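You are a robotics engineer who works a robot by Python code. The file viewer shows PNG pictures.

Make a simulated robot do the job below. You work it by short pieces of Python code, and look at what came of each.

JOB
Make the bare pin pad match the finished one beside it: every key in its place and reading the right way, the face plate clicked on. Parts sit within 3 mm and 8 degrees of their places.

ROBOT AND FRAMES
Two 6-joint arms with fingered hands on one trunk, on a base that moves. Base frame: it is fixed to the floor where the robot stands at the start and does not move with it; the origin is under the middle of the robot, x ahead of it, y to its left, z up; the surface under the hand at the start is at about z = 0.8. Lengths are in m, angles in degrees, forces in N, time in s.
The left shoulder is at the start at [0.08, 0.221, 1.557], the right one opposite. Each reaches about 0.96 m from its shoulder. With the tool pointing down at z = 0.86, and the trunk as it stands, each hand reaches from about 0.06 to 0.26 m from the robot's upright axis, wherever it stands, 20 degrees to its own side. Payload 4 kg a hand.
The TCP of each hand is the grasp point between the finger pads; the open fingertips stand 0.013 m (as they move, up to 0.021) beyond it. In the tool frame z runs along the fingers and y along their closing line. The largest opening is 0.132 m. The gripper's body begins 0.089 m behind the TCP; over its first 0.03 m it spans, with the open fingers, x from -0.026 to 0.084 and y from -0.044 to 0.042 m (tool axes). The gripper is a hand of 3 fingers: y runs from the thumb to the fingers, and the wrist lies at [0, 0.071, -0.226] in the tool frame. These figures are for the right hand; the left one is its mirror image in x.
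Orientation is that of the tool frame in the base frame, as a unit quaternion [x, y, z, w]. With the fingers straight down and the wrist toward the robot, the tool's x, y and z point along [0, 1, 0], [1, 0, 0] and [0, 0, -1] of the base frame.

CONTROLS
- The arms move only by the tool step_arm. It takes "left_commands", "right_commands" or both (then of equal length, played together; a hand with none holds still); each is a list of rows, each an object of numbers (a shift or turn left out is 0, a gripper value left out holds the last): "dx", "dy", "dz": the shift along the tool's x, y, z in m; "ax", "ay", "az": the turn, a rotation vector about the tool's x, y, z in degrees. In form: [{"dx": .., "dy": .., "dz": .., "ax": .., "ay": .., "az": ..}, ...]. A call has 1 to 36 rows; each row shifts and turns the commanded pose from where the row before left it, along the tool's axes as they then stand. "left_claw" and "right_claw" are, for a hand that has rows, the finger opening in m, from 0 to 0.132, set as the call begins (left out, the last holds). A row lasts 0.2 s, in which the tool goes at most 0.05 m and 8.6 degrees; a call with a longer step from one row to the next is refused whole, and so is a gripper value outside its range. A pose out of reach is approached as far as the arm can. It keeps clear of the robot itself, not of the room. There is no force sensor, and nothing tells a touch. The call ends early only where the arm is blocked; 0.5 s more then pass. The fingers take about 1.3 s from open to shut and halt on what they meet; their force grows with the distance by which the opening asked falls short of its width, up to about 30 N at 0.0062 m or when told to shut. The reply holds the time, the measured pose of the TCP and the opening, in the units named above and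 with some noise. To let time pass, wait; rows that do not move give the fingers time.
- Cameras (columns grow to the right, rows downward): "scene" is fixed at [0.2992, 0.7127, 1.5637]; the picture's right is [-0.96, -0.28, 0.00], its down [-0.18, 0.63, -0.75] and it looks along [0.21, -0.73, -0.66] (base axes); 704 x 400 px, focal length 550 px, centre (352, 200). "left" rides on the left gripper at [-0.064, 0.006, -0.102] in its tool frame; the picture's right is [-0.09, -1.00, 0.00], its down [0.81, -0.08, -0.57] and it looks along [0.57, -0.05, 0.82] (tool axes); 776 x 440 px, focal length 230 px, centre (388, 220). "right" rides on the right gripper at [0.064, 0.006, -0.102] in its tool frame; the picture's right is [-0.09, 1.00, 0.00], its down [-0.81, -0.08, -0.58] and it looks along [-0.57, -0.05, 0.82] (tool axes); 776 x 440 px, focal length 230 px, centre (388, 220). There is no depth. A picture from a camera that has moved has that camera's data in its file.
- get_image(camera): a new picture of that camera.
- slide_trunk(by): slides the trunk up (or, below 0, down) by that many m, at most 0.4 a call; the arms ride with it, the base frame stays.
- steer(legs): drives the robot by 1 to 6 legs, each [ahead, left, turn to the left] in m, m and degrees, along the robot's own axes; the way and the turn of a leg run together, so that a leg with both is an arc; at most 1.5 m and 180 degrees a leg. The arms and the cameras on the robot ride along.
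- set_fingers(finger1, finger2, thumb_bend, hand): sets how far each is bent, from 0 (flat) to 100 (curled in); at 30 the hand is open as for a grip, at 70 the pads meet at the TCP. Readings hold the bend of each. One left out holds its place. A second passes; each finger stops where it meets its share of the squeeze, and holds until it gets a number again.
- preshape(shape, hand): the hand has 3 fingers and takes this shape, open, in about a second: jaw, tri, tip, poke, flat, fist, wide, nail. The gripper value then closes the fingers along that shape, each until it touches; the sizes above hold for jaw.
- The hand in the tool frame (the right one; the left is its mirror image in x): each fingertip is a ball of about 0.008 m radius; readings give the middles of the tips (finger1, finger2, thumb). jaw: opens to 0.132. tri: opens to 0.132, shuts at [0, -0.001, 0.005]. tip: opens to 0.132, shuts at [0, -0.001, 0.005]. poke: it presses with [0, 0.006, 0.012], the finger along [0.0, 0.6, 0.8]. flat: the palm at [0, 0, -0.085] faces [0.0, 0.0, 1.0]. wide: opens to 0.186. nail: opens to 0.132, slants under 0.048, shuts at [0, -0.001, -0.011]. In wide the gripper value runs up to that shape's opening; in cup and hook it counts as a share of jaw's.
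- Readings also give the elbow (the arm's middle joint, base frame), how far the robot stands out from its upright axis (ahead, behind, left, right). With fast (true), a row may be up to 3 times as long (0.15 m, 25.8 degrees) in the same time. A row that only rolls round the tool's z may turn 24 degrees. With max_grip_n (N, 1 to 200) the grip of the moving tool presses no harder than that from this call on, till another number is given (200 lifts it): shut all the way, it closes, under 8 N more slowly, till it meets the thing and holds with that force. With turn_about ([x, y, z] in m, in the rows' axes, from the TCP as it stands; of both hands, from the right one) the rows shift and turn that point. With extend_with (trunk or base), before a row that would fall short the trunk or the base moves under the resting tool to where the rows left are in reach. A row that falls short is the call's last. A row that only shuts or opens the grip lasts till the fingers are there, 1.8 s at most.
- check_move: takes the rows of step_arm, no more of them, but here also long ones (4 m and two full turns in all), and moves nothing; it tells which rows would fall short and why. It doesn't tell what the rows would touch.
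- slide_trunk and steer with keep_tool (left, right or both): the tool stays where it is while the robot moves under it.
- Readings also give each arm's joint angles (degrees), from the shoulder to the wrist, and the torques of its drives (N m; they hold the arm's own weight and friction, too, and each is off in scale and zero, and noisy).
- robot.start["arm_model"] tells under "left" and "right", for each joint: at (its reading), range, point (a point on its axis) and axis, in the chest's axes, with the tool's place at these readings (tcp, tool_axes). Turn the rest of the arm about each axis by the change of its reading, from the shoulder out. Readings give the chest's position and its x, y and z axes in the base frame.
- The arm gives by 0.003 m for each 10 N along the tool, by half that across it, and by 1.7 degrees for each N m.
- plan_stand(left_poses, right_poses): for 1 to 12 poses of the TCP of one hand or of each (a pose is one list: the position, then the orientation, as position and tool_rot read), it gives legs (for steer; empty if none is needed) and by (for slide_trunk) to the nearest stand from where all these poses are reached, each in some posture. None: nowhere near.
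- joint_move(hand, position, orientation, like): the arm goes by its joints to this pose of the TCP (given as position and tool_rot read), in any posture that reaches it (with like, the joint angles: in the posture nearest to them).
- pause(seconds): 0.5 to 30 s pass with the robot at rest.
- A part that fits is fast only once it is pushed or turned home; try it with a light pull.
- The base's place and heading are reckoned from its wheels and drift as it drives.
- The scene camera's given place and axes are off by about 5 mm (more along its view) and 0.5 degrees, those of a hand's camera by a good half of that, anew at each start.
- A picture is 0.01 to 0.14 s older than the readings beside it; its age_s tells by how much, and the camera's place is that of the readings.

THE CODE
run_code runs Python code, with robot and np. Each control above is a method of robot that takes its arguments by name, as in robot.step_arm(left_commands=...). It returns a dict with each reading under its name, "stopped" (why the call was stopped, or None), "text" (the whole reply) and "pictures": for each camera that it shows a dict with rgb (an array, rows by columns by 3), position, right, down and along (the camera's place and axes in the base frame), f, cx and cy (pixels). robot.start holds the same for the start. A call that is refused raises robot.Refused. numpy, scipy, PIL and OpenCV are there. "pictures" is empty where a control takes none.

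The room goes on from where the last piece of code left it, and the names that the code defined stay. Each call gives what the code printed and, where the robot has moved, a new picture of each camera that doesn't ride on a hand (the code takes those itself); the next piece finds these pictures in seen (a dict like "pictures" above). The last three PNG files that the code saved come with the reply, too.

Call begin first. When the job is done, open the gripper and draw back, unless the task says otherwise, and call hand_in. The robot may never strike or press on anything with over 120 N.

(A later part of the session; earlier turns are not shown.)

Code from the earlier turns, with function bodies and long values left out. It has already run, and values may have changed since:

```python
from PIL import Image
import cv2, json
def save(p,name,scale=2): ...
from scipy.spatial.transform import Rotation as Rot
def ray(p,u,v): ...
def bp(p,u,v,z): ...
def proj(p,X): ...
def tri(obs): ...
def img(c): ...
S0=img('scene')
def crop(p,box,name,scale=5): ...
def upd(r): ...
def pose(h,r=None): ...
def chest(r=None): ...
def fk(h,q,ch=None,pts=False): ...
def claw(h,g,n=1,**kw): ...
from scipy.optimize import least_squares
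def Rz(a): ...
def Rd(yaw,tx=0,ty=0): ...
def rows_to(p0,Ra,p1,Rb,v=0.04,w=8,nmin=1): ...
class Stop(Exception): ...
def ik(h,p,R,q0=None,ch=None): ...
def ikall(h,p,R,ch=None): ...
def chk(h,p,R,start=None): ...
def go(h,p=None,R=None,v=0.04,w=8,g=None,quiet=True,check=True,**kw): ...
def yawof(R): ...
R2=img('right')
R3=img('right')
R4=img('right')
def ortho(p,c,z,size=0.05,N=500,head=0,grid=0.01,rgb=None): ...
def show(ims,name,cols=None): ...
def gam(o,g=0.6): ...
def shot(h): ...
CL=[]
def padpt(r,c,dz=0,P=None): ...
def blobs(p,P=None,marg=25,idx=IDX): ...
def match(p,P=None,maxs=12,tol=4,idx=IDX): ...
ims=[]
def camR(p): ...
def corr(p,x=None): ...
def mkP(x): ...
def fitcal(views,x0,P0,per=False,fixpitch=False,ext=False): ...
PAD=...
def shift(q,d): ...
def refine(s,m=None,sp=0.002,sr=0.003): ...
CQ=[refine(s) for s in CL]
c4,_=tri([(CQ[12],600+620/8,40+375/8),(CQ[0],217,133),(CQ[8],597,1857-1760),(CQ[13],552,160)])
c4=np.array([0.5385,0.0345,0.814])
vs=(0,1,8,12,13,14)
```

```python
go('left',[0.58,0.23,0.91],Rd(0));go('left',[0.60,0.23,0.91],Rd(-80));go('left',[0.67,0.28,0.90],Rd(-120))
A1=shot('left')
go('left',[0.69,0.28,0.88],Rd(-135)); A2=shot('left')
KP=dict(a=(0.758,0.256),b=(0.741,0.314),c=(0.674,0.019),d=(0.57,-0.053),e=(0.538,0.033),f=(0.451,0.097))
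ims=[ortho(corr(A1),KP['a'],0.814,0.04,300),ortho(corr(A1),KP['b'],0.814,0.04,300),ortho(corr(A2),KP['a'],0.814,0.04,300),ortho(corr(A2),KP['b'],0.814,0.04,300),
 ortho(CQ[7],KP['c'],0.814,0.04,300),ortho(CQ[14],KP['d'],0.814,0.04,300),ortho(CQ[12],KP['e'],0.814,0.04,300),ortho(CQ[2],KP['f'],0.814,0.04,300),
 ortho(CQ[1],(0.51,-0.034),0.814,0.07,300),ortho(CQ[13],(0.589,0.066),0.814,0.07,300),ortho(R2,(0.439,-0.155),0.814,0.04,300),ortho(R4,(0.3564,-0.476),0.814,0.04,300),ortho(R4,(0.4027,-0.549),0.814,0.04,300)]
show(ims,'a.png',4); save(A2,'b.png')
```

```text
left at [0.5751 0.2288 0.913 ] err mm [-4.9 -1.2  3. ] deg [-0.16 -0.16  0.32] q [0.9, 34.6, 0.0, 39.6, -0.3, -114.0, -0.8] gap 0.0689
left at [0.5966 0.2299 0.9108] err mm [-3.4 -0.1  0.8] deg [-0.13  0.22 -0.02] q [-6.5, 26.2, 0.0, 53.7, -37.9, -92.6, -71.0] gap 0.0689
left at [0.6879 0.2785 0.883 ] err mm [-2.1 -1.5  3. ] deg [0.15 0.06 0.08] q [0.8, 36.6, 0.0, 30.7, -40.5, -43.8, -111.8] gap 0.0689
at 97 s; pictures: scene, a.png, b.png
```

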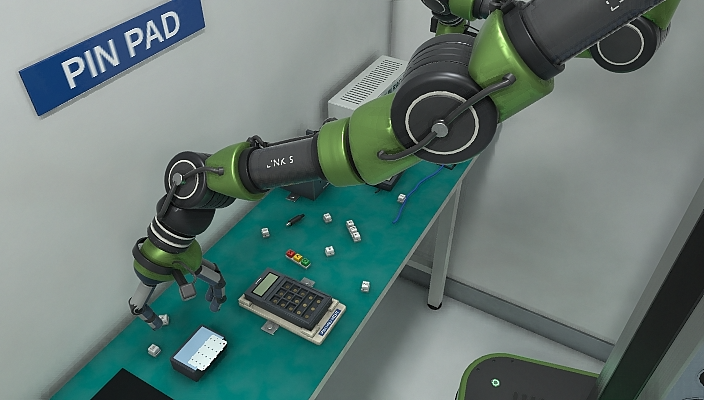

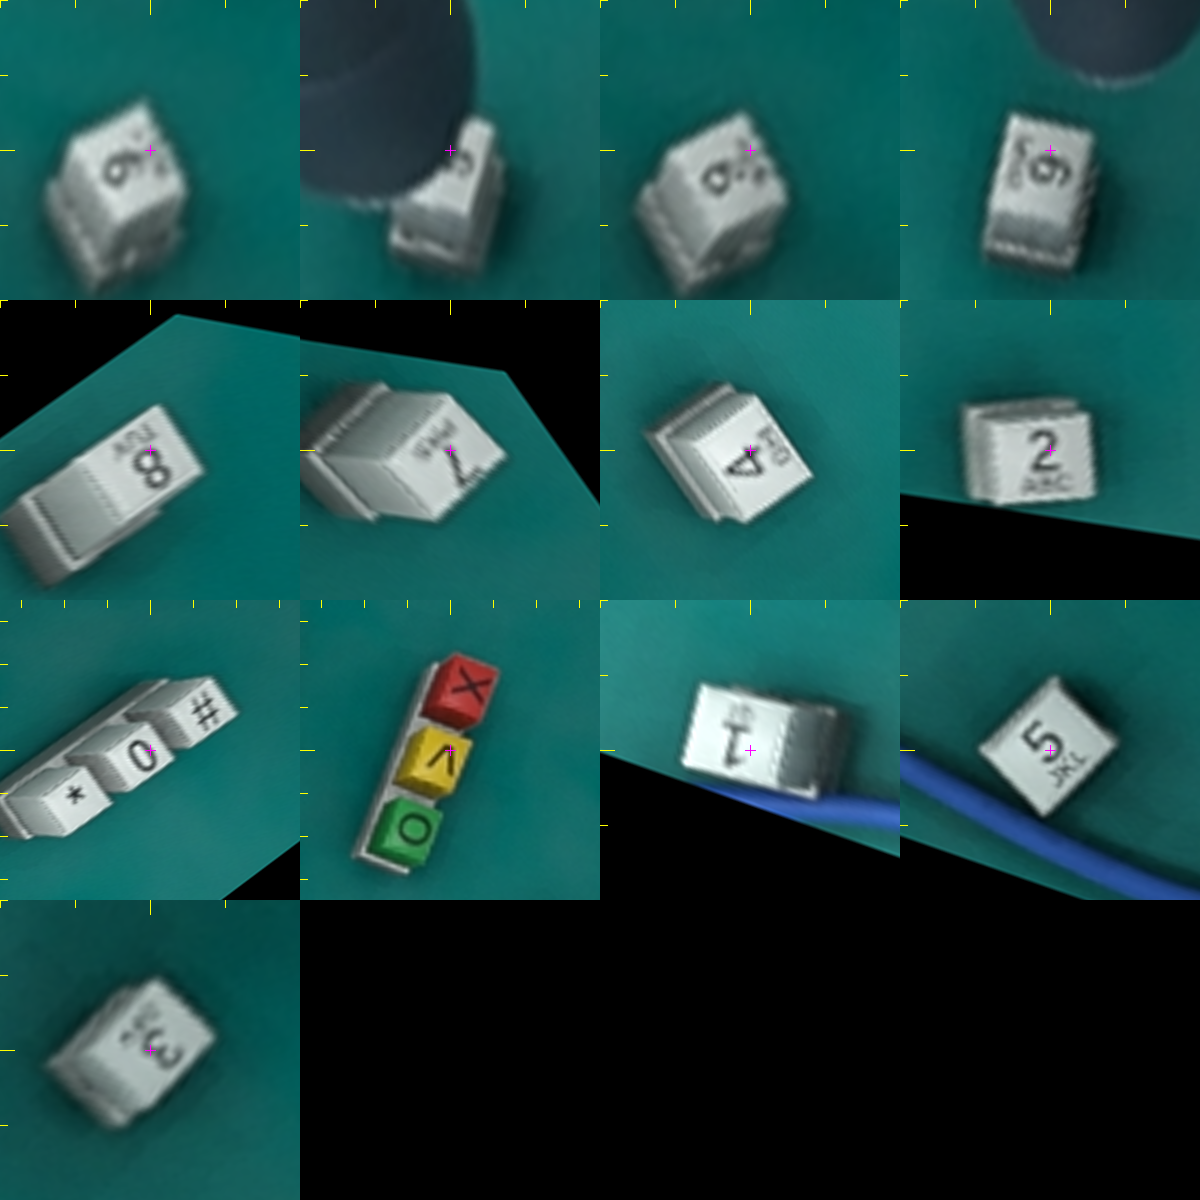

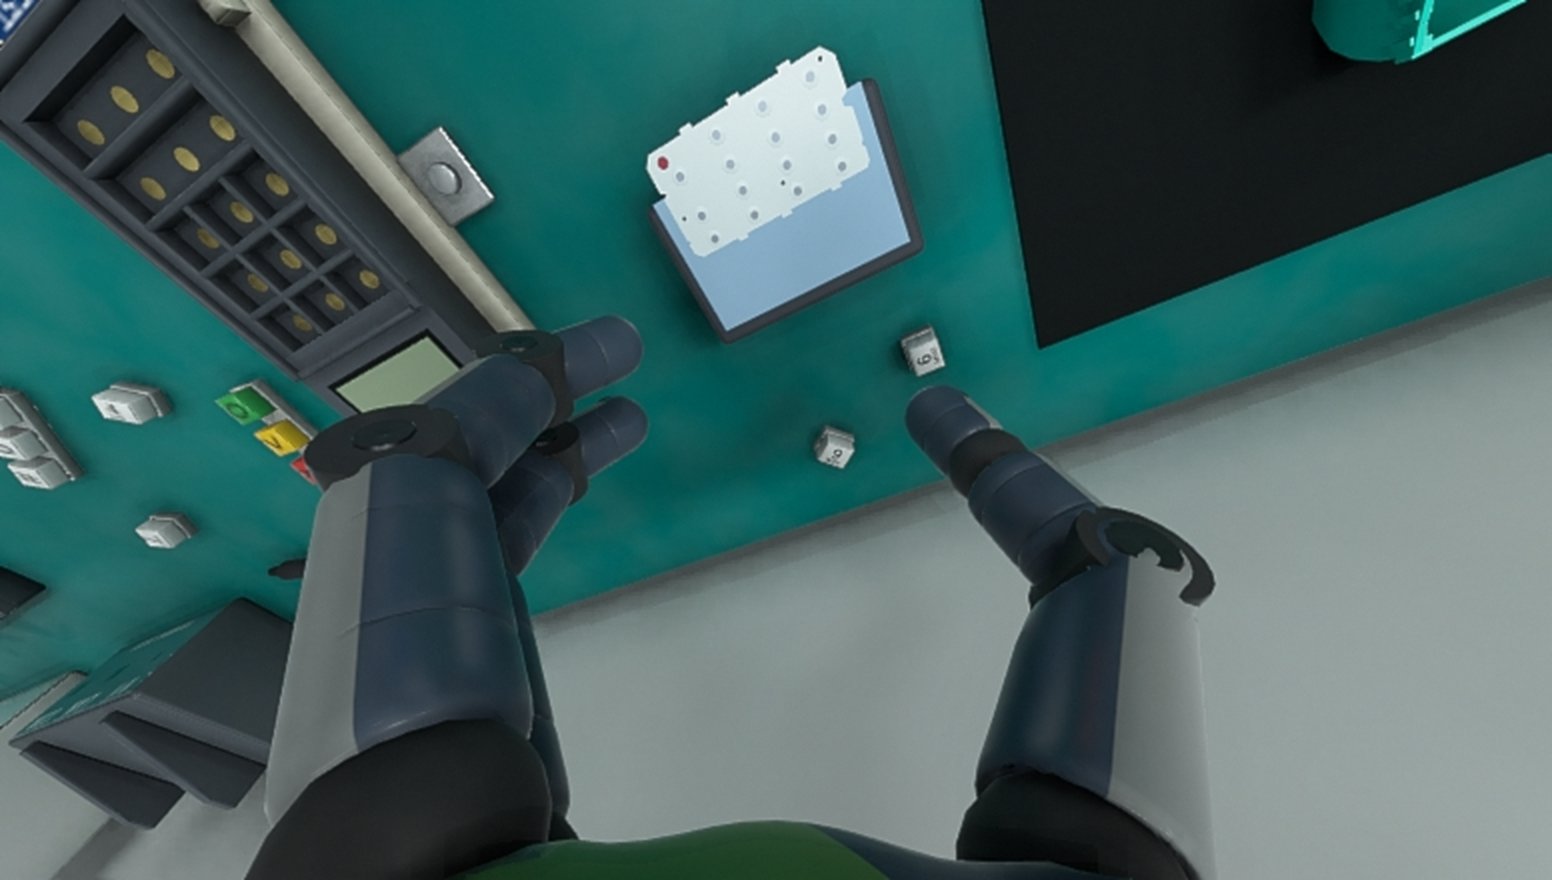

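```python
S1=seen['scene']
ims=[]
for p,b in [(R2,(20,340,140,440)),(R3,(120,340,240,440)),(R4,(240,270,360,370)),(S0,(330,0,450,100))]:
    im=np.array(Image.fromarray(p['rgb']).crop(b).resize((720,600),Image.BICUBIC)).astype(float)
    ims.append(np.clip((im-im.mean())*2.5+128,0,255).astype(np.uint8))
show(ims,'a.png',2)
crop(S1,(100,130,300,360),'b.png',5)
```

```text
at 97 s; pictures: a.png, b.png
```

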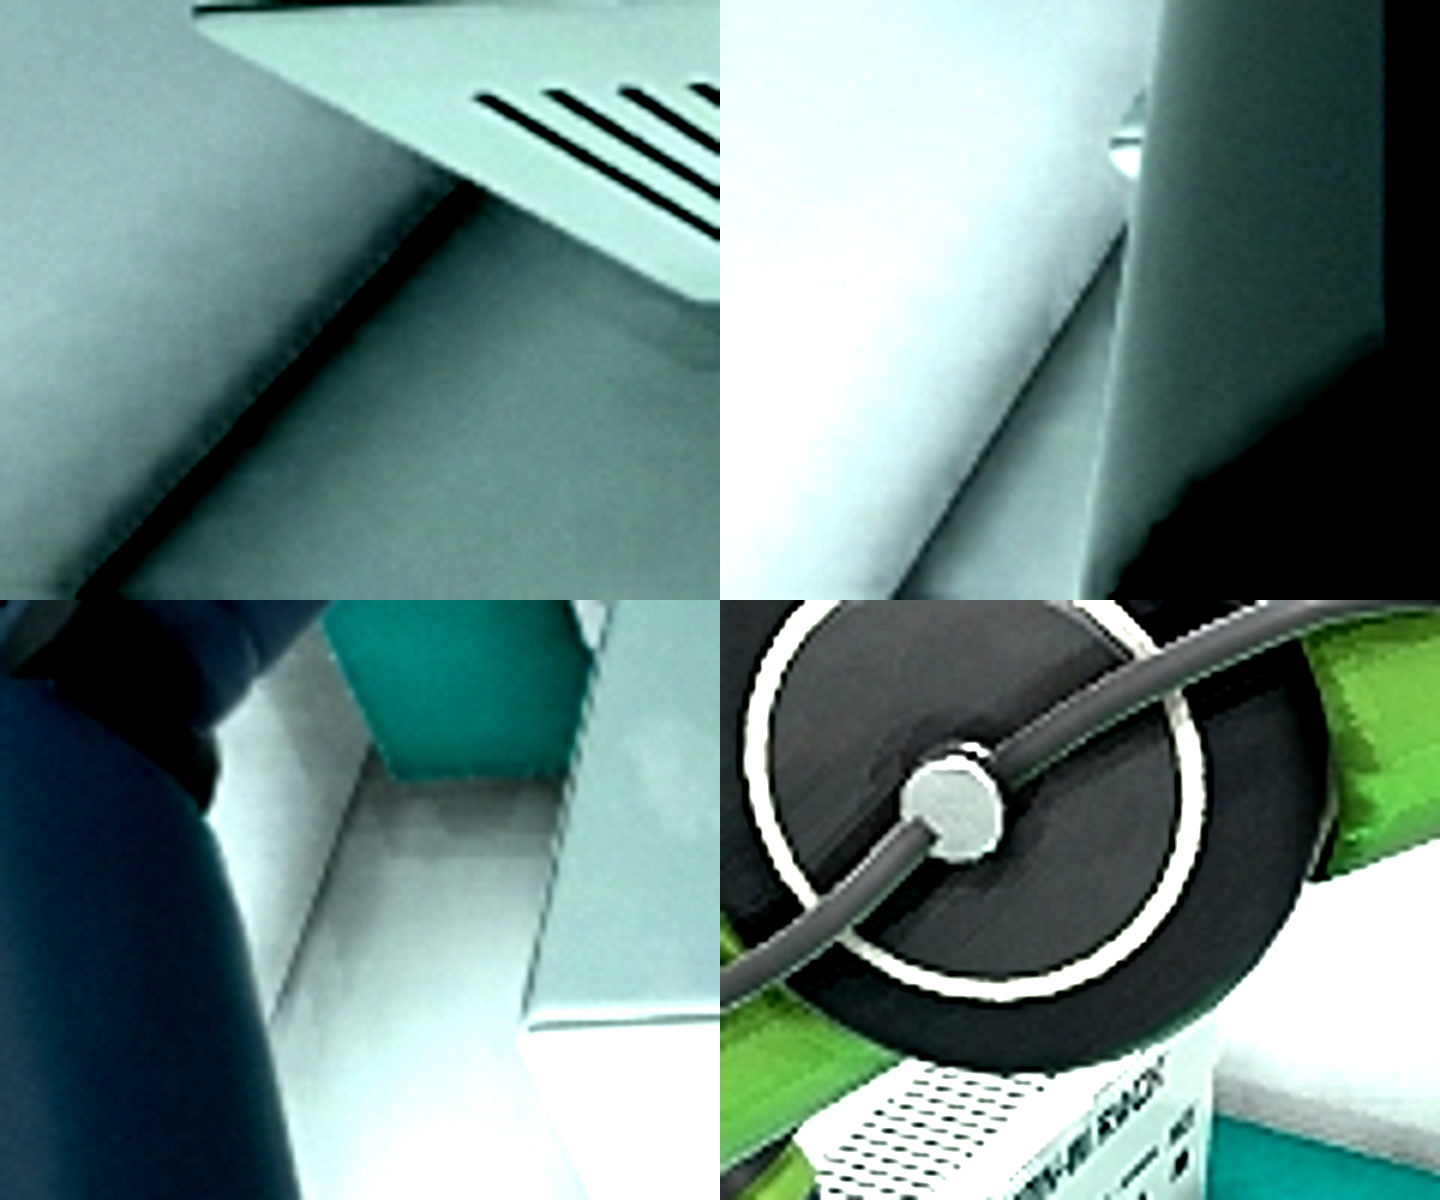

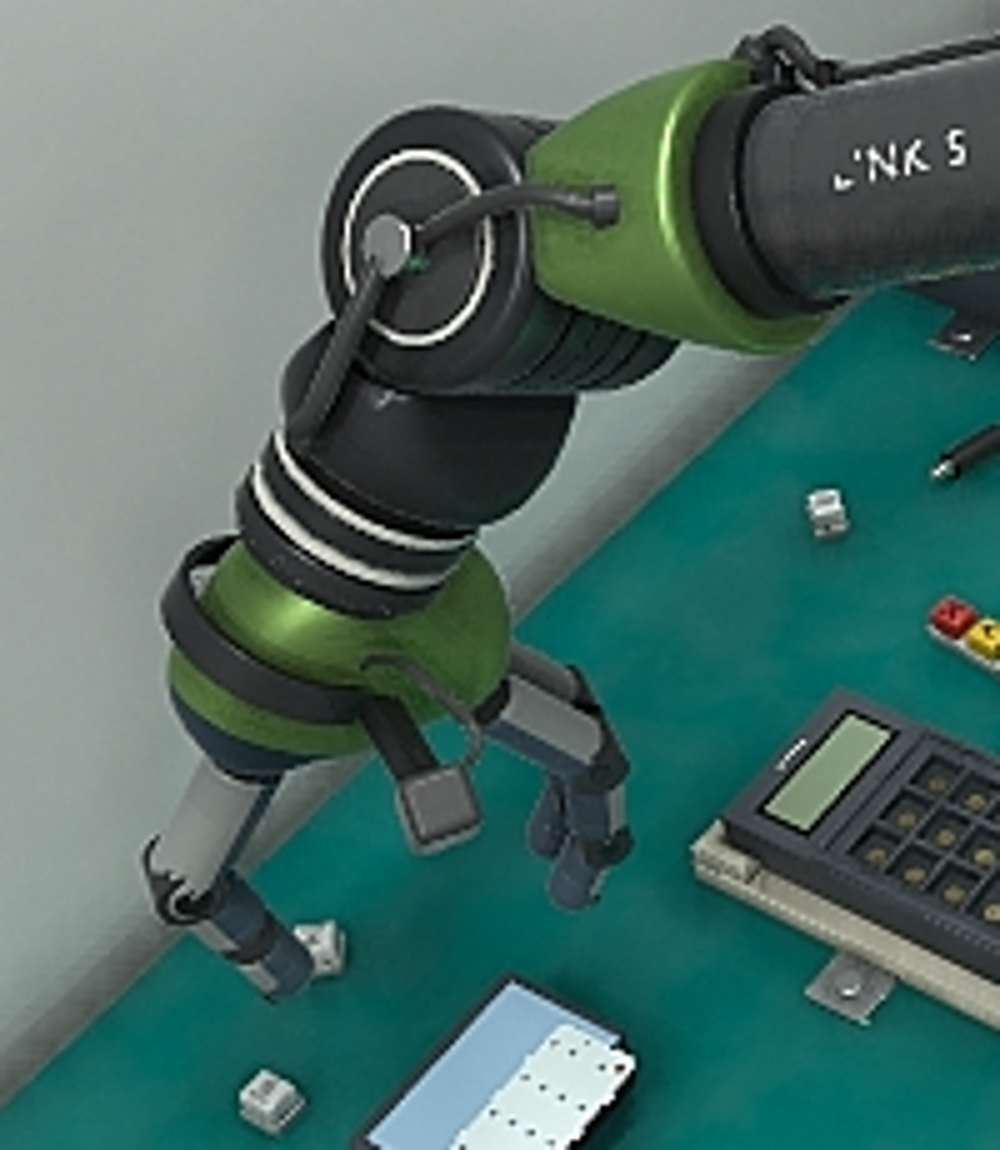

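```python
obs=[(R2,20+460/6,340+200/6),(R2,20+105/6,340+590/6),(R3,120+(1120-720)/6,340+240/6),(R3,120+(905-720)/6,340+585/6),(R4,240+365/6,270+(765-600)/6),(R4,240+280/6,270+(1005-600)/6),(S0,392,30)]
A=[];b=[]
for p,u,v in obs:
    o,d=ray(p,u,v); nn=np.array([-d[1],d[0]]); nn/=np.linalg.norm(nn); A.append(nn); b.append(nn@o[:2])
cor=np.linalg.lstsq(np.array(A),np.array(b),rcond=None)[0]; print(cor,np.array(A)@cor-b)
nW=np.array([np.cos(np.radians(-14.07)),np.sin(np.radians(-14.07))]); tW=np.array([-nW[1],nW[0]])
print('corner n,t',cor@nW,cor@tW,'table corner',np.array([0.5765,-0.661])@nW,np.array([0.5765,-0.661])@tW)
for k,v in dict(k9=(0.757,0.258),k6=(0.74,0.315),k8=(0.674,0.019),k3=(0.4027,-0.549),k5=(0.3564,-0.476),plate=(0.367,-0.34),pad=(0.55,0.1725)).items(): print(k,np.array(v)@nW,np.array(v)@tW)
c,C=chest()
def rep(h,p,yaw,dzs=(0,-0.07,-0.14,-0.2),base=(0,0)):
    for dz in dzs:
        s=ikall(h,p,Rd(yaw),(np.array([0.0064+base[0],base[1],1.5586+dz]),C))
        print('  ',h,p,yaw,dz,[(round(m),q.round().astype(int).tolist()) for m,q in s if m>-8 and abs(q[4])<100])
rep('left',[0.757,0.258,0.816],-152);rep('left',[0.74,0.315,0.816],-99);rep('left',[0.74,0.315,0.816],171)
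rep('right',[0.58,0.18,0.84],166);rep('right',[0.52,0.16,0.84],166);rep('left',[0.58,0.18,0.84],166);rep('left',[0.58,0.18,0.84],-14);rep('left',[0.52,0.18,0.86],-14)
```

```text
[ 0.5876 -0.6783] [-0.0008 -0.0015  0.0002  0.      0.0005  0.      0.0016]
corner n,t 0.734823794473595 -0.5150717106466325 table corner 0.7198985056993931 -0.5010183544460034
k9 0.6715679293208556 0.43429197126783076
k6 0.641220831047284 0.4854491176539828
k8 0.64916058584913 0.1822842115489282
k3 0.5240846019098521 -0.4346304407666264
k5 0.461426805604047 -0.37507634298905745
plate 0.43864622662820396 -0.24057948346614752
pad 0.4915637071979253 0.3010338382405413
   left [0.757, 0.258, 0.816] -152 0 []
   left [0.757, 0.258, 0.816] -152 -0.07 []
   left [0.757, 0.258, 0.816] -152 -0.14 [(13, [0, 51, 0, 15, -32, -34, -131]), (7, [0, 54, 0, 9, -35, -31, -127])]
   left [0.757, 0.258, 0.816] -152 -0.2 [(28, [0, 41, 0, 45, -22, -52, -144])]
   left [0.74, 0.315, 0.816] -99 0 []
   left [0.74, 0.315, 0.816] -99 -0.07 []
   left [0.74, 0.315, 0.816] -99 -0.14 []
   left [0.74, 0.315, 0.816] -99 -0.2 []
   left [0.74, 0.315, 0.816] 171 0 []
   left [0.74, 0.315, 0.816] 171 -0.07 []
   left [0.74, 0.315, 0.816] 171 -0.14 [(22, [10, 42, 0, 34, 20, -39, 150])]
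   left [0.74, 0.315, 0.816] 171 -0.2 [(17, [10, 37, 0, 52, 16, -52, 155])]
   right [0.58, 0.18, 0.84] 166 0 []
   right [0.58, 0.18, 0.84] 166 -0.07 []
   right [0.58, 0.18, 0.84] 166 -0.14 [(40, [-44, 39, 0, 42, -38, -63, -110])]
   right [0.58, 0.18, 0.84] 166 -0.2 [(42, [-44, 37, 0, 56, -35, -73, -118])]
   right [0.52, 0.16, 0.84] 166 0 []
   right [0.52, 0.16, 0.84] 166 -0.07 [(44, [-47, 30, 0, 46, -40, -61, -104])]
   right [0.52, 0.16, 0.84] 166 -0.14 [(43, [-47, 27, 0, 64, -36, -72, -113])]
   right [0.52, 0.16, 0.84] 166 -0.2 [(34, [-47, 26, 0, 74, -35, -81, -119])]
   left [0.58, 0.18, 0.84] 166 0 [(11, [-3, 12, 0, 61, 12, -35, 161])]
   left [0.58, 0.18, 0.84] 166 -0.07 [(7, [-3, 8, 0, 78, 10, -48, 165])]
   left [0.58, 0.18, 0.84] 166 -0.14 [(5, [-3, 8, 0, 91, 8, -59, 167])]
   left [0.58, 0.18, 0.84] 166 -0.2 [(3, [-3, 9, 0, 100, 8, -69, 169])]
   left [0.58, 0.18, 0.84] -14 0 []
   left [0.58, 0.18, 0.84] -14 -0.07 [(5, [-6, 38, 0, 31, -6, -110, -8])]
   left [0.58, 0.18, 0.84] -14 -0.14 []
   left [0.58, 0.18, 0.84] -14 -0.2 []
   left [0.52, 0.18, 0.86] -14 0 [(6, [-6, 27, 0, 42, -5, -109, -7])]
   left [0.52, 0.18, 0.86] -14 -0.07 []
   left [0.52, 0.18, 0.86] -14 -0.14 []
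   left [0.52, 0.18, 0.86] -14 -0.2 []
at 97 s; pictures: none, as the robot has not moved
```

```python
for p,y in [((0.538,0.033),-55),((0.538,0.033),125),((0.451,0.097),183),((0.57,-0.053),45),((0.674,0.019),-143),((0.505,-0.03),213),((0.587,0.068),70),((0.52,0.19),166),((0.57,0.15),166)]:
    rep('left',[p[0],p[1],0.818],y,(0,-0.05,-0.1,-0.15))
KD=dict(cw=0.013,cd=0.011,H=0.014,fw=0.015,fd=0.013,fh=0.005)
def boxes(kind,D=None):
    D=D or KD  # key frame: x right, y up (reading), z up; origin at the bottom middle
    xs=[0] if kind=='key' else [-0.018,0,0.018]
    fw=D['fw'] if kind=='key' else D['fw']+0.036
    return [((0,0),fw/2,D['fd']/2,0,D['fh'])]+[((x,0),D['cw']/2,D['cd']/2,D['fh'],D['H']) for x in xs]
def faces(kind,D=None):
    F=[]
    for bi,((x,y),a,b,z0,z1) in enumerate(boxes(kind,D)):
        c=np.array([[x-a,y-b],[x+a,y-b],[x+a,y+b],[x-a,y+b]])
        for i in range(4):
            p,q=c[i],c[(i+1)%4]; F.append((bi,i,np.array([[*p,z0],[*q,z0],[*q,z1],[*p,z1]])))
        F.append((bi,4,np.c_[c,[z1]*4]))
    return F
def keyR(up): return Rz(up-90)
def visfaces(p,kind,pos,R,D=None):
    cam=R.T@(np.array(p['position'])-pos); out=[]
    for bi,fi,V in faces(kind,D):
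        nrm=np.cross(V[1]-V[0],V[2]-V[1])
        if nrm@(cam-V[0])>0: out.append(((0,0) if bi==0 else (1,-abs(cam[0]-[0,-0.018,0,0.018][bi])),bi,fi,proj(p,V@R.T+pos)))
    out.sort(key=lambda t:t[0]); return out
def wire(p,kind,pos,R,sc=10,half=26,D=None,g=1.0,extra=None):
    c=proj(p,pos+R@[0,0,0.008]); x0,y0=int(c[0])-half,int(c[1])-half
    im=np.array(Image.fromarray(p['rgb']).crop((x0,y0,x0+2*half,y0+2*half)).resize((2*half*sc,)*2,Image.BICUBIC))
    im=gam(im,g); lay=np.zeros(im.shape[:2],np.uint8)
    for _,bi,fi,uv in visfaces(p,kind,pos,R,D):
        P=np.round(((uv-[x0,y0])*sc-0.5)*16).astype(np.int32)
        cv2.fillConvexPoly(lay,P,0,shift=4); cv2.polylines(lay,[P],True,255,1,cv2.LINE_8,4)
    im[lay>0]=(255,0,0)
    for X in extra or []:
        P=np.round(((proj(p,X)-[x0,y0])*sc-0.5)*16).astype(np.int32); cv2.polylines(im,[P],True,(255,255,0),1,cv2.LINE_AA,4)
    return im
def render_res(p,kind,pos,R,box,D=None,mask=None,SS=8,blur=0.65,bgmask=None,keys=None):
    x0,y0,x1,y1=box; W,H=x1-x0,y1-y0
    lab=np.zeros((H*SS,W*SS),np.uint8); 
    for _,bi,fi,uv in visfaces(p,kind,pos,R,D):
        cv2.fillConvexPoly(lab,np.round(((uv-[x0,y0])*SS-0.5)*64).astype(np.int32),1+bi*5+fi,shift=6)
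    I=p['rgb'][y0:y1,x0:x1].astype(float).reshape(-1,3)
    yy,xx=np.mgrid[0:H,0:W]; xx=xx/W-.5; yy=yy/H-.5
    cols=[]
    for k in np.unique(lab):
        m=cv2.GaussianBlur(cv2.resize((lab==k).astype(np.float32),(W,H),interpolation=cv2.INTER_AREA),(0,0),blur)
        cols.append(m.ravel())
        if k==0 or m.sum()>40: cols+= [(m*xx).ravel(),(m*yy).ravel()]
    A=np.array(cols).T*mask.reshape(-1,1); I=I*mask.reshape(-1,1)
    co=np.linalg.solve(A.T@A+1e-3*np.eye(A.shape[1]),A.T@I)
    return (A@co-I).ravel()
def mkmask(p,kind,pos,R,D=None,grow=3):
    vf=visfaces(p,kind,pos,R,D); allp=np.vstack([v[3] for v in vf])
    x0,y0=np.maximum(np.floor(allp.min(0)).astype(int)-grow-2,0); x1,y1=np.minimum(np.ceil(allp.max(0)).astype(int)+grow+2,[776,440])
    m=np.zeros((y1-y0,x1-x0),np.uint8)
    for v in vf: cv2.fillConvexPoly(m,np.round((v[3]-[x0,y0]-0.5)*16).astype(np.int32),1,shift=4)
    m=cv2.dilate(m,cv2.getStructuringElement(cv2.MORPH_ELLIPSE,(2*grow+1,)*2))
    for _,bi,fi,uv in vf:
        if bi>0 and fi==4:
            c=uv.mean(0); cv2.fillConvexPoly(m,np.round((c+(uv-c)*0.7-[x0,y0]-0.5)*16).astype(np.int32),0,shift=4)
    return (x0,y0,x1,y1),m.astype(float)
def gn(f,x,steps,its=6,prior=None):
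    x=np.array(x,float); steps=np.array(steps,float)
    for it in range(its):
        r=f(x); J=np.array([(f(x+np.eye(len(x))[i]*steps[i])-f(x-np.eye(len(x))[i]*steps[i]))/2 for i in range(len(x))]).T
        w=1/np.sqrt(1+(r/25)**2)
        d=-np.linalg.solve((J.T*w)@J+1e-6*np.eye(len(x)),(J.T*w)@r); d=np.clip(d,-5,5); x=x+d*steps
        if np.abs(d).max()<0.1: break
    return x,np.sqrt((f(x)**2).mean())
def fit_table(ps,kind,x0,z=0.80,freez=False):
    x=np.r_[x0[:3],z]
    for grow,blur in [(7,1.5),(4,0.8),(3,0.65)]:
        M=[mkmask(p,kind,np.array([x[0],x[1],x[3]]),keyR(x[2]),grow=grow) for p in ps]
        f=lambda y:np.concatenate([render_res(p,kind,np.array([y[0],y[1],y[3] if freez else z]),keyR(y[2]),b,mask=m,blur=blur) for p,(b,m) in zip(ps,M)])
        n=4 if freez else 3
        y,e=gn(f,x[:n],[2e-4,2e-4,1,2e-4][:n]); x[:n]=y
    return x,e
ps=[CQ[i] for i in (0,1,8,12,13,14)]
x,e=fit_table(ps,'key',[0.5385,0.0365,125],freez=True); print(x,e)
M=[mkmask(p,'key',np.array([x[0],x[1],x[3]]),keyR(x[2])) for p in ps]
ks=list(KD)
f=lambda y:np.concatenate([render_res(p,'key',np.array([y[0],y[1],y[3]]),keyR(y[2]),b,D=dict(zip(ks,y[4:])),mask=m) for p,(b,m) in zip(ps,M)])
y,e=gn(f,np.r_[x,[KD[k] for k in ks]],[2e-4,2e-4,1]+[2e-4]*7,10); print(y[:4],dict(zip(ks,(y[4:]*1000).round(2))),e)
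show([wire(p,'key',np.array([y[0],y[1],y[3]]),keyR(y[2]),sc=8,half=30,D=dict(zip(ks,y[4:]))) for p in ps],'a.png',3)
```

```text
left [0.538, 0.033, 0.818] -55 0 []
   left [0.538, 0.033, 0.818] -55 -0.05 []
   left [0.538, 0.033, 0.818] -55 -0.1 [(4, [-26, 32, 0, 44, -19, -111, -30])]
   left [0.538, 0.033, 0.818] -55 -0.15 [(-6, [-26, 29, 0, 58, -21, -121, -34])]
   left [0.538, 0.033, 0.818] 125 0 [(51, [-17, 15, 0, 53, 37, -41, 120])]
   left [0.538, 0.033, 0.818] 125 -0.05 [(44, [-17, 11, 0, 68, 31, -50, 128])]
   left [0.538, 0.033, 0.818] 125 -0.1 [(38, [-17, 9, 0, 79, 28, -58, 134])]
   left [0.538, 0.033, 0.818] 125 -0.15 [(34, [-17, 8, 0, 88, 26, -65, 138])]
   left [0.451, 0.097, 0.818] 183 0 [(34, [-23, -4, 0, 77, -27, -39, -138])]
   left [0.451, 0.097, 0.818] 183 -0.05 [(29, [-23, -7, 0, 88, -23, -47, -143])]
   left [0.451, 0.097, 0.818] 183 -0.1 [(25, [-23, -8, 0, 98, -20, -55, -147])]
   left [0.451, 0.097, 0.818] 183 -0.15 [(21, [-23, -9, 0, 107, -18, -62, -151])]
   left [0.57, -0.053, 0.818] 45 0 []
   left [0.57, -0.053, 0.818] 45 -0.05 []
   left [0.57, -0.053, 0.818] 45 -0.1 [(23, [-23, 43, 0, 25, 37, -86, 59])]
   left [0.57, -0.053, 0.818] 45 -0.15 [(17, [-23, 36, 0, 47, 37, -98, 68])]
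   left [0.674, 0.019, 0.818] -143 0 []
   left [0.674, 0.019, 0.818] -143 -0.05 []
   left [0.674, 0.019, 0.818] -143 -0.1 []
   left [0.674, 0.019, 0.818] -143 -0.15 [(42, [-24, 37, 0, 44, -38, -65, -107])]
   left [0.505, -0.03, 0.818] 213 0 [(41, [-38, 21, 0, 43, -45, -59, -86])]
   left [0.505, -0.03, 0.818] 213 -0.05 [(47, [-38, 16, 0, 60, -41, -68, -96])]
   left [0.505, -0.03, 0.818] 213 -0.1 [(40, [-38, 14, 0, 72, -39, -75, -102])]
   left [0.505, -0.03, 0.818] 213 -0.15 [(33, [-38, 13, 0, 82, -38, -82, -108])]
   left [0.587, 0.068, 0.818] 70 0 []
   left [0.587, 0.068, 0.818] 70 -0.05 [(29, [-9, 34, 0, 31, 40, -78, 66])]
   left [0.587, 0.068, 0.818] 70 -0.1 [(26, [-9, 28, 0, 51, 39, -89, 75])]
   left [0.587, 0.068, 0.818] 70 -0.15 [(19, [-9, 26, 0, 63, 39, -96, 81])]
   left [0.52, 0.19, 0.818] 166 0 [(13, [-2, 3, 0, 69, 14, -33, 159])]
   left [0.52, 0.19, 0.818] 166 -0.05 [(10, [-2, 0, 0, 81, 11, -42, 162])]
   left [0.52, 0.19, 0.818] 166 -0.1 [(7, [-2, -1, 0, 91, 10, -51, 165])]
   left [0.52, 0.19, 0.818] 166 -0.15 [(6, [-2, -2, 0, 100, 9, -59, 166])]
   left [0.57, 0.15, 0.818] 166 0 [(5, [-7, 12, 0, 57, 9, -30, 167])]
   left [0.57, 0.15, 0.818] 166 -0.05 [(2, [-7, 9, 0, 70, 7, -40, 170])]
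   left [0.57, 0.15, 0.818] 166 -0.1 [(1, [-7, 7, 0, 81, 6, -49, 171])]
   left [0.57, 0.15, 0.818] 166 -0.15 [(0, [-7, 6, 0, 90, 5, -57, 172])]
[  0.5366   0.0319 125.1981   0.7982] 7.90332233194541
[  0.5366   0.0319 125.2964   0.7968] {'cw': np.float64(12.92), 'cd': np.float64(10.79), 'H': np.float64(15.4), 'fw': np.float64(14.8), 'fd': np.float64(12.6), 'fh': np.float64(7.16)} 7.083464860849343
at 97 s; pictures: a.png
```

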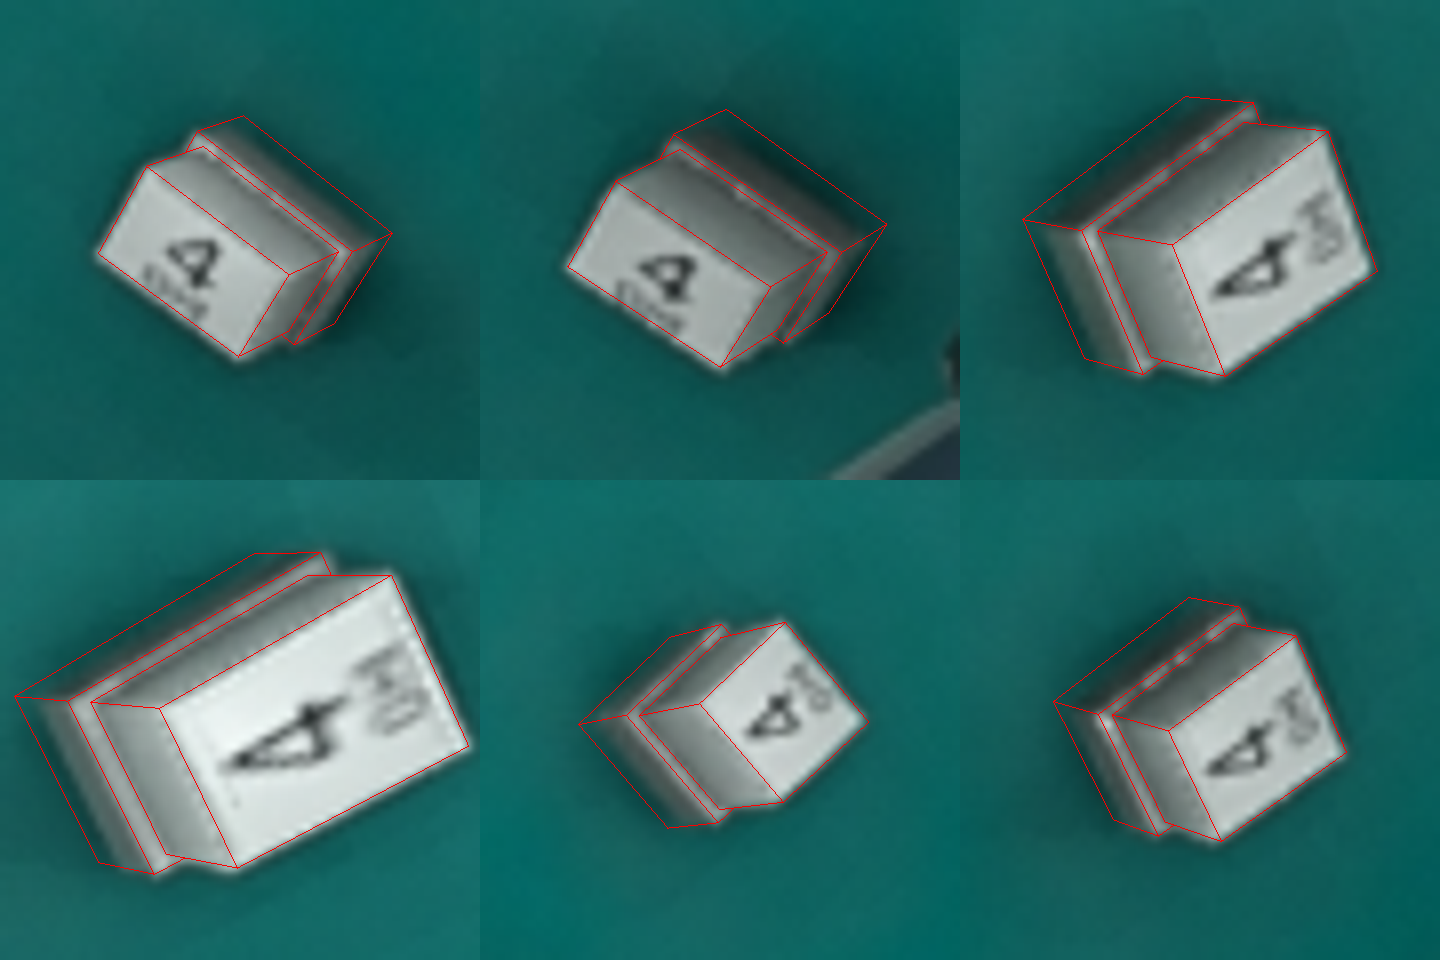

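```python
KD=dict(cw=0.013,cd=0.011,H=0.0122,fw=0.015,fd=0.013,fh=0.004)
def ikm(h,p,R,ch=None):
    c_=(ch or chest())[0]; sh=c_[:2]+np.array([0.074,0.2203 if h=='left' else -0.2214])
    pl=np.degrees(np.arctan2(p[1]-sh[1],p[0]-sh[0])); rel=(yawof(R)-pl+180)%360-180; sg=1 if h=='left' else -1
    q,e,m=ik(h,np.array(p),R,[sg*pl,20,0,65,sg*40*np.sin(np.radians(rel)),-75+30*-np.cos(np.radians(rel)),sg*rel*0.92],ch)
    return q,e,m
T=[('left',(0.538,0.033),-55),('left',(0.538,0.033),125),('left',(0.451,0.097),183),('left',(0.57,-0.053),45),('left',(0.674,0.019),-143),('left',(0.505,-0.03),213),('left',(0.587,0.068),70),('left',(0.57,0.15),166),('left',(0.757,0.258),-152),('left',(0.74,0.315),-99),('right',(0.439,-0.155),167),('right',(0.356,-0.476),44),('right',(0.356,-0.476),224),('right',(0.403,-0.549),43),('right',(0.55,0.17),166),('right',(0.55,0.17),-104),('right',(0.55,0.17),76)]
print([ (h[0],p,y) for h,p,y in T])
for base in [(0,0),(0.08,-0.1),(0.1,-0.05),(0.05,-0.1),(0.12,-0.08)]:
    for dz in (0,-0.05,-0.1,-0.15):
        out=[]
        for h,p,y in T:
            q,e,m=ikm(h,[*p,0.818],Rd(y),(np.array([0.0064+base[0],base[1],1.5586+dz]),C))
            out.append('%4d'%min(m,q[3]-20) if e<1e-3 else '   x')
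        print(base,'%5.2f'%dz,''.join(out))
```

```text
[('l', (0.538, 0.033), -55), ('l', (0.538, 0.033), 125), ('l', (0.451, 0.097), 183), ('l', (0.57, -0.053), 45), ('l', (0.674, 0.019), -143), ('l', (0.505, -0.03), 213), ('l', (0.587, 0.068), 70), ('l', (0.57, 0.15), 166), ('l', (0.757, 0.258), -152), ('l', (0.74, 0.315), -99), ('r', (0.439, -0.155), 167), ('r', (0.356, -0.476), 44), ('r', (0.356, -0.476), 224), ('r', (0.403, -0.549), 43), ('r', (0.55, 0.17), 166), ('r', (0.55, 0.17), -104), ('r', (0.55, 0.17), 76)]
(0, 0)  0.00    x  33  34   x   x  23   x   4   x   x  37  30  34  22   x   x   x
(0, 0) -0.05    x  44  28   x   x  40  11   2   x   x  32  23  27  28   x   x   x
(0, 0) -0.10    3  38  24   4   x  39  26   1   x   x  27  16  20  21  14  23   x
(0, 0) -0.15   -6  34  21  16  23  32  18   0   7   x  24  10  13  14  31  37   x
(0.08, -0.1)  0.00   14  54  10  18  17  53  28  28   x   x  54  24  33  28   x   x   x
(0.08, -0.1) -0.05    4  54   7  18  36  46  20  23   5   x  51  18  27  21   x   x   x
(0.08, -0.1) -0.10   -4  49   5   9  49  39  13  19  17   7  42  11  20  15   x  20   x
(0.08, -0.1) -0.15  -11  42   4   2  43  33   6  16  14  27  33   5  14   8  17  27   x
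(0.1, -0.05)  0.00   11  52  33  20  17  48  32  15   x   x  47  31  27  34   x   x   x
(0.1, -0.05) -0.05    1  45  27  21  36  41  23  11  22   x  45  24  20  27   0  24   x
(0.1, -0.05) -0.10   -6  40  23  13  46  34  16   9  23  24  37  18  14  20  27  32   x
(0.1, -0.05) -0.15  -14  36  20   6  39  28  10   7  19  37  28  12   7  14  38  27   x
(0.05, -0.1)  0.00   17  49   8   x   x  49  16  27   x   x  58  23  36  27   x   x   x
(0.05, -0.1) -0.05    6  55   5  20  26  48  23  22   x   x  55  16  29  20   x   x   x
(0.05, -0.1) -0.10   -2  49   4  11  41  41  15  18  13   x  45   9  23  13   x   5   x
(0.05, -0.1) -0.15   -9  42   2   4  45  34   8  16  16  10  36   3  17   7   3  26   x
(0.12, -0.08)  0.00   10  56  24  26  29  48  28  24   1   x  48  30  27  32   x   x   x
(0.12, -0.08) -0.05    1  50  19  18  44  42  20  19  22  10  45  23  20  25   x  20   x
(0.12, -0.08) -0.10   -7  45  16  10  46  35  13  16  17  30  37  17  14  19  20  28   x
(0.12, -0.08) -0.15  -14  36  13   3  39  29   7  13  14  38  28  11   8  13  34  23   x
at 97 s; pictures: none, as the robot has not moved
```

```python
print('leg',bp(S0,869/2,612/2,0.0),'base corner',bp(S0,985/2,708/2,0.25))
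go('left',[0.66,0.28,0.95],Rd(-135)); go('left',[0.44,0.28,0.96],Rd(-135))
go('right',[0.30,-0.28,0.99],Rd(110))
r=upd(robot.steer(legs=[[0.12,-0.08,0]])); print(r['text'])
CMD={h:pose(h) for h in ['left','right']}
```

```text
leg [ 0.3551 -0.5447  0.    ] base corner [ 0.1651 -0.2241  0.25  ]
right at [ 0.3047 -0.2834  0.9899] err mm [ 4.7 -3.4 -0.1] deg [ 0.25 -0.07  0.04] q [-1.2, -28.5, 0.0, 126.0, -37.6, -83.8, -109.1] gap 0.0492
clock: 103.8
left_position: [0.5604, 0.1971, 0.9611]
left_tool_rot: [0.924, -0.382, 0.0, 0.0]
left_finger_gap: 0.0689
left_shape: jaw
left_bend: [49.0, 49.0, 49.0]
left_fingertips: [[-0.0123, 0.0432, 0.0051], [0.0123, 0.0431, 0.0048], [0.0, -0.0443, 0.0034]]
left_joint angles: [1.4, -11.2, 0.0, 108.7, -28.5, -68.7, -132.7]
left_joint torques: [0.99, 6.52, 1.24, 8.15, -0.37, 0.73, -0.3]
left_elbow: [0.1611, 0.135, 1.18]
right_position: [0.4254, -0.3656, 0.9887]
right_tool_rot: [-0.173, 0.985, 0.001, -0.002]
right_finger_gap: 0.0492
right_shape: jaw
right_bend: [55.0, 55.0, 55.0]
right_fingertips: [[0.012, 0.0334, 0.0052], [-0.0122, 0.0327, 0.0051], [0.0001, -0.0341, 0.0037]]
right_joint angles: [-1.6, -28.3, 0.0, 125.8, -37.8, -84.2, -109.0]
right_joint torques: [-0.52, 0.16, -0.6, 6.33, -0.7, -0.1, -0.26]
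right_elbow: [0.0551, -0.3078, 1.2092]
trunk travel left (down, up): [-0.808, 0.032]
robot x, y, heading: [0.1184, -0.0846, -0.0]
stands out: [0.502, 0.29, 0.342, 0.353]
chest position: [0.1219, -0.0842, 1.5571]
chest axes: [[1.0, 0.0019, -0.0026], [-0.0019, 1.0, 0.0012], [0.0026, -0.0012, 1.0]]
at 104 s; pictures: scene
```

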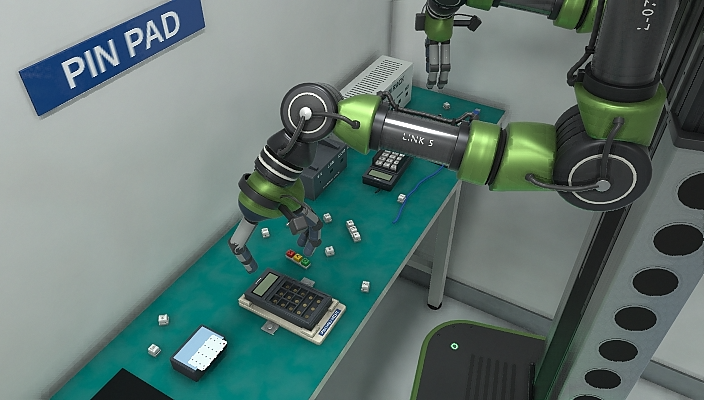

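```python
def sync(h): CMD[h]=pose(h)
def plane(h,p):
    c_=chest()[0]; sh=c_[:2]+np.array([0.074,0.2203 if h=='left' else -0.2214]); return np.degrees(np.arctan2(p[1]-sh[1],p[0]-sh[0]))
def wrap(a): return (a+180)%360-180
def path(h,poses,g=None,check=True,v=0.04,w=8,**kw):
    rows=[];p0,Ra=CMD[h]
    for p,R in poses:
        rows+=rows_to(p0,Ra,np.array(p,float),R,v,w); p0,Ra=np.array(p,float),R
    for i in range(0,len(rows),36):
        a={h+'_commands':rows[i:i+36]}
        if check:
            c=robot.check_move(**a)
            if 'every row is in reach' not in c['text']:
                if i: sync(h)
                raise Stop('CHECK '+c['text'])
        if g is not None: a[h+'_claw']=g
        r=upd(robot.step_arm(**a,**kw))
        if r['stopped'] or 'out of reach' in r['text']:
            sync(h); print(r['text']); raise Stop(str(r['stopped']))
    CMD[h]=(p0,Ra); return r
def turn(h,p1,yaw1,g=None,tmax=None):
    "level pose to level pose; never across the last joint's stop; leans where the wrist would hit its limit"
    p0,Ra=CMD[h]; p1=np.array(p1,float); r0=wrap(yawof(Ra)-plane(h,p0)); r1=wrap(yaw1-plane(h,p1))
    n=int(max(abs(r1-r0)/7,np.linalg.norm(p1-p0)/0.035,1))+1
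    for tm in ([tmax] if tmax is not None else [0,10,20,30,40]):
        poses=[];ok=True
        for i in range(1,n+1):
            s=i/n; p=p0+(p1-p0)*s; rel=r0+(r1-r0)*s; pl=plane(h,p)
            t=tm*max(0,np.cos(np.radians(rel*0.8)))*min(1,i*4/max(tm,1),(n-i)*4/max(tm,1))
            R=Rot.from_rotvec(Rz(pl)@[0,-np.radians(t),0]).as_matrix()@Rd(pl+rel); poses.append((p,R))
            if i%2==0 or i==n:
                q,e,m=ikm(h,p,R)
                if e>1e-3 or m<(3 if i<n else 0): ok=False;break
        if ok: break
    if not ok: raise Stop('no turn %s %s %s'%(p,rel,q))
    r=path(h,poses,g=g,w=8.4); return r
def servo(h,p,R,tol=0.0007,n=2,v=0.02,**kw):
    for i in range(n):
        sync(h); go(h,p,R,v=v,**kw)
        if np.abs(pose(h)[0]-p).max()<tol: break
def refit_pad(views):
    global PAD
    for it in range(2):
        M=[match(corr(s),maxs=12 if it==0 else 6,tol=3) for s in views]
        def f(x):
            P=dict(PAD,c=x[:3],head=x[3]); return np.concatenate([(proj(corr(s),[padpt(*k,0,P) for k,b in m])-np.array([b for k,b in m])).ravel() for s,m in zip(views,M)])
        r=least_squares(f,np.r_[PAD['c'],PAD['head']],x_scale=[1e-3]*3+[1]); PAD=dict(PAD,c=r.x[:3],head=r.x[3])
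    print(PAD,[len(m) for m in M],r.fun.std())
PAD0=dict(PAD)
go('left',[0.57,0.17,0.89],Rd(-104)); B1=shot('left')
turn('left',[0.56,0.12,0.89],-65); B2=shot('left')
turn('left',[0.56,0.07,0.89],-55); B3=shot('left')
refit_pad([B1,B2]); save(B3,'a.png')
```

```text
Traceback (most recent call last):
  File "code24", line 53, in <module>
    turn('left',[0.56,0.07,0.89],-55); B3=shot('left')
    ~~~~^^^^^^^^^^^^^^^^^^^^^^^^^^^^^
  File "code24", line 36, in turn
    if not ok: raise Stop('no turn %s %s %s'%(p,rel,q))
               ^^^^^^^^^^^^^^^^^^^^^^^^^^^^^^^^^^^^^^^^
Stop: no turn [0.56 0.07 0.89] -44.512467542050985 [ -17.406     7.5775    0.       76.1373  -25.6511 -115.0539  -42.1794]
at 108 s; pictures: scene
```

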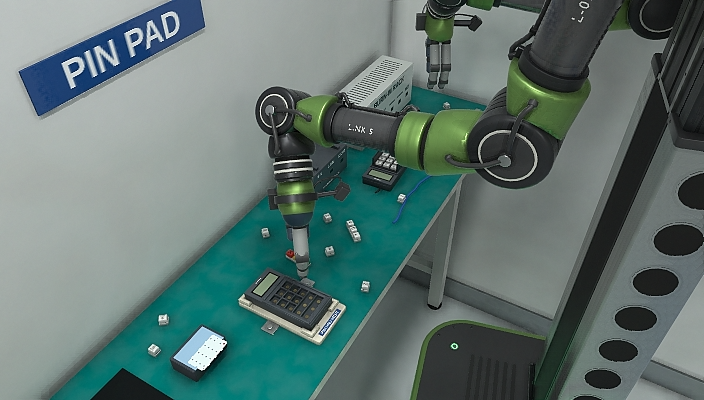

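```python
refit_pad([B1,B2])
def render_res(p,kind,pos,R,box,D=None,mask=None,SS=8,blur=0.65,ch=(0,)):
    x0,y0,x1,y1=box; W,H=x1-x0,y1-y0
    lab=np.zeros((H*SS,W*SS),np.uint8); 
    for _,bi,fi,uv in visfaces(p,kind,pos,R,D):
        cv2.fillConvexPoly(lab,np.round(((uv-[x0,y0])*SS-0.5)*64).astype(np.int32),1+bi*5+fi,shift=6)
    ch=p.get('ch',ch)
    I=p['rgb'][y0:y1,x0:x1][...,list(ch)].astype(float).reshape(-1,len(ch))
    yy,xx=np.mgrid[0:H,0:W]; xx=xx/W-.5; yy=yy/H-.5
    cols=[]
    for k in np.unique(lab):
        m=cv2.GaussianBlur(cv2.resize((lab==k).astype(np.float32),(W,H),interpolation=cv2.INTER_AREA),(0,0),blur)
        cols.append(m.ravel())
        if k==0 or m.sum()>40: cols+= [(m*xx).ravel(),(m*yy).ravel()]
    A=np.array(cols).T*mask.reshape(-1,1); I=I*mask.reshape(-1,1)
    co=np.linalg.solve(A.T@A+1e-3*np.eye(A.shape[1]),A.T@I)
    return (A@co-I).ravel()
x,e=fit_table(ps,'key',[0.5366,0.0319,125],freez=True); print(x,e)
M=[mkmask(p,'key',np.array([x[0],x[1],x[3]]),keyR(x[2])) for p in ps]
f=lambda y:np.concatenate([render_res(p,'key',np.array([y[0],y[1],y[3]]),keyR(y[2]),b,D=dict(zip(ks,y[4:])),mask=m) for p,(b,m) in zip(ps,M)])
y,e=gn(f,np.r_[x,[KD[k] for k in ks]],[2e-4,2e-4,1]+[2e-4]*7,10); print(y[:4],dict(zip(ks,(y[4:]*1000).round(2))),e)
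r=upd(robot.slide_trunk(by=0.025)); sync('left'); sync('right')
go('left',[0.55,0.06,0.87],Rd(-65),g=0.04)
go('left',[0.538,0.033,0.845],Rd(-55),v=0.02); s=shot('left'); print(s['q'])
x,e=fit_table([corr(s)],'key',[0.538,0.031,125]); print(x,e)
show([wire(corr(s),'key',np.array([x[0],x[1],x[3]]),keyR(x[2]),half=40)],'b.png'); save(s,'a.png')
```

```text
{'c': array([0.5514, 0.1708, 0.8213]), 'head': np.float64(-14.298830342713794), 'pc': np.float64(0.018000000000000006), 'pr': np.float64(0.016000000000000007)} [15, 15] 0.4545093944673998
[  0.5366   0.032  125.1969   0.8   ] 7.028143360683545
[  0.5367   0.032  125.2133   0.7999] {'cw': np.float64(13.09), 'cd': np.float64(10.89), 'H': np.float64(12.41), 'fw': np.float64(14.92), 'fd': np.float64(12.79), 'fh': np.float64(4.27)} 6.980974137586056
[-23.6, 9.7, 0.0, 61.6, -20.5, -106.1, -31.2]
[  0.5399   0.0301 102.2844   0.8   ] 0.9287723620120795
at 112 s; pictures: scene, b.png, a.png
```

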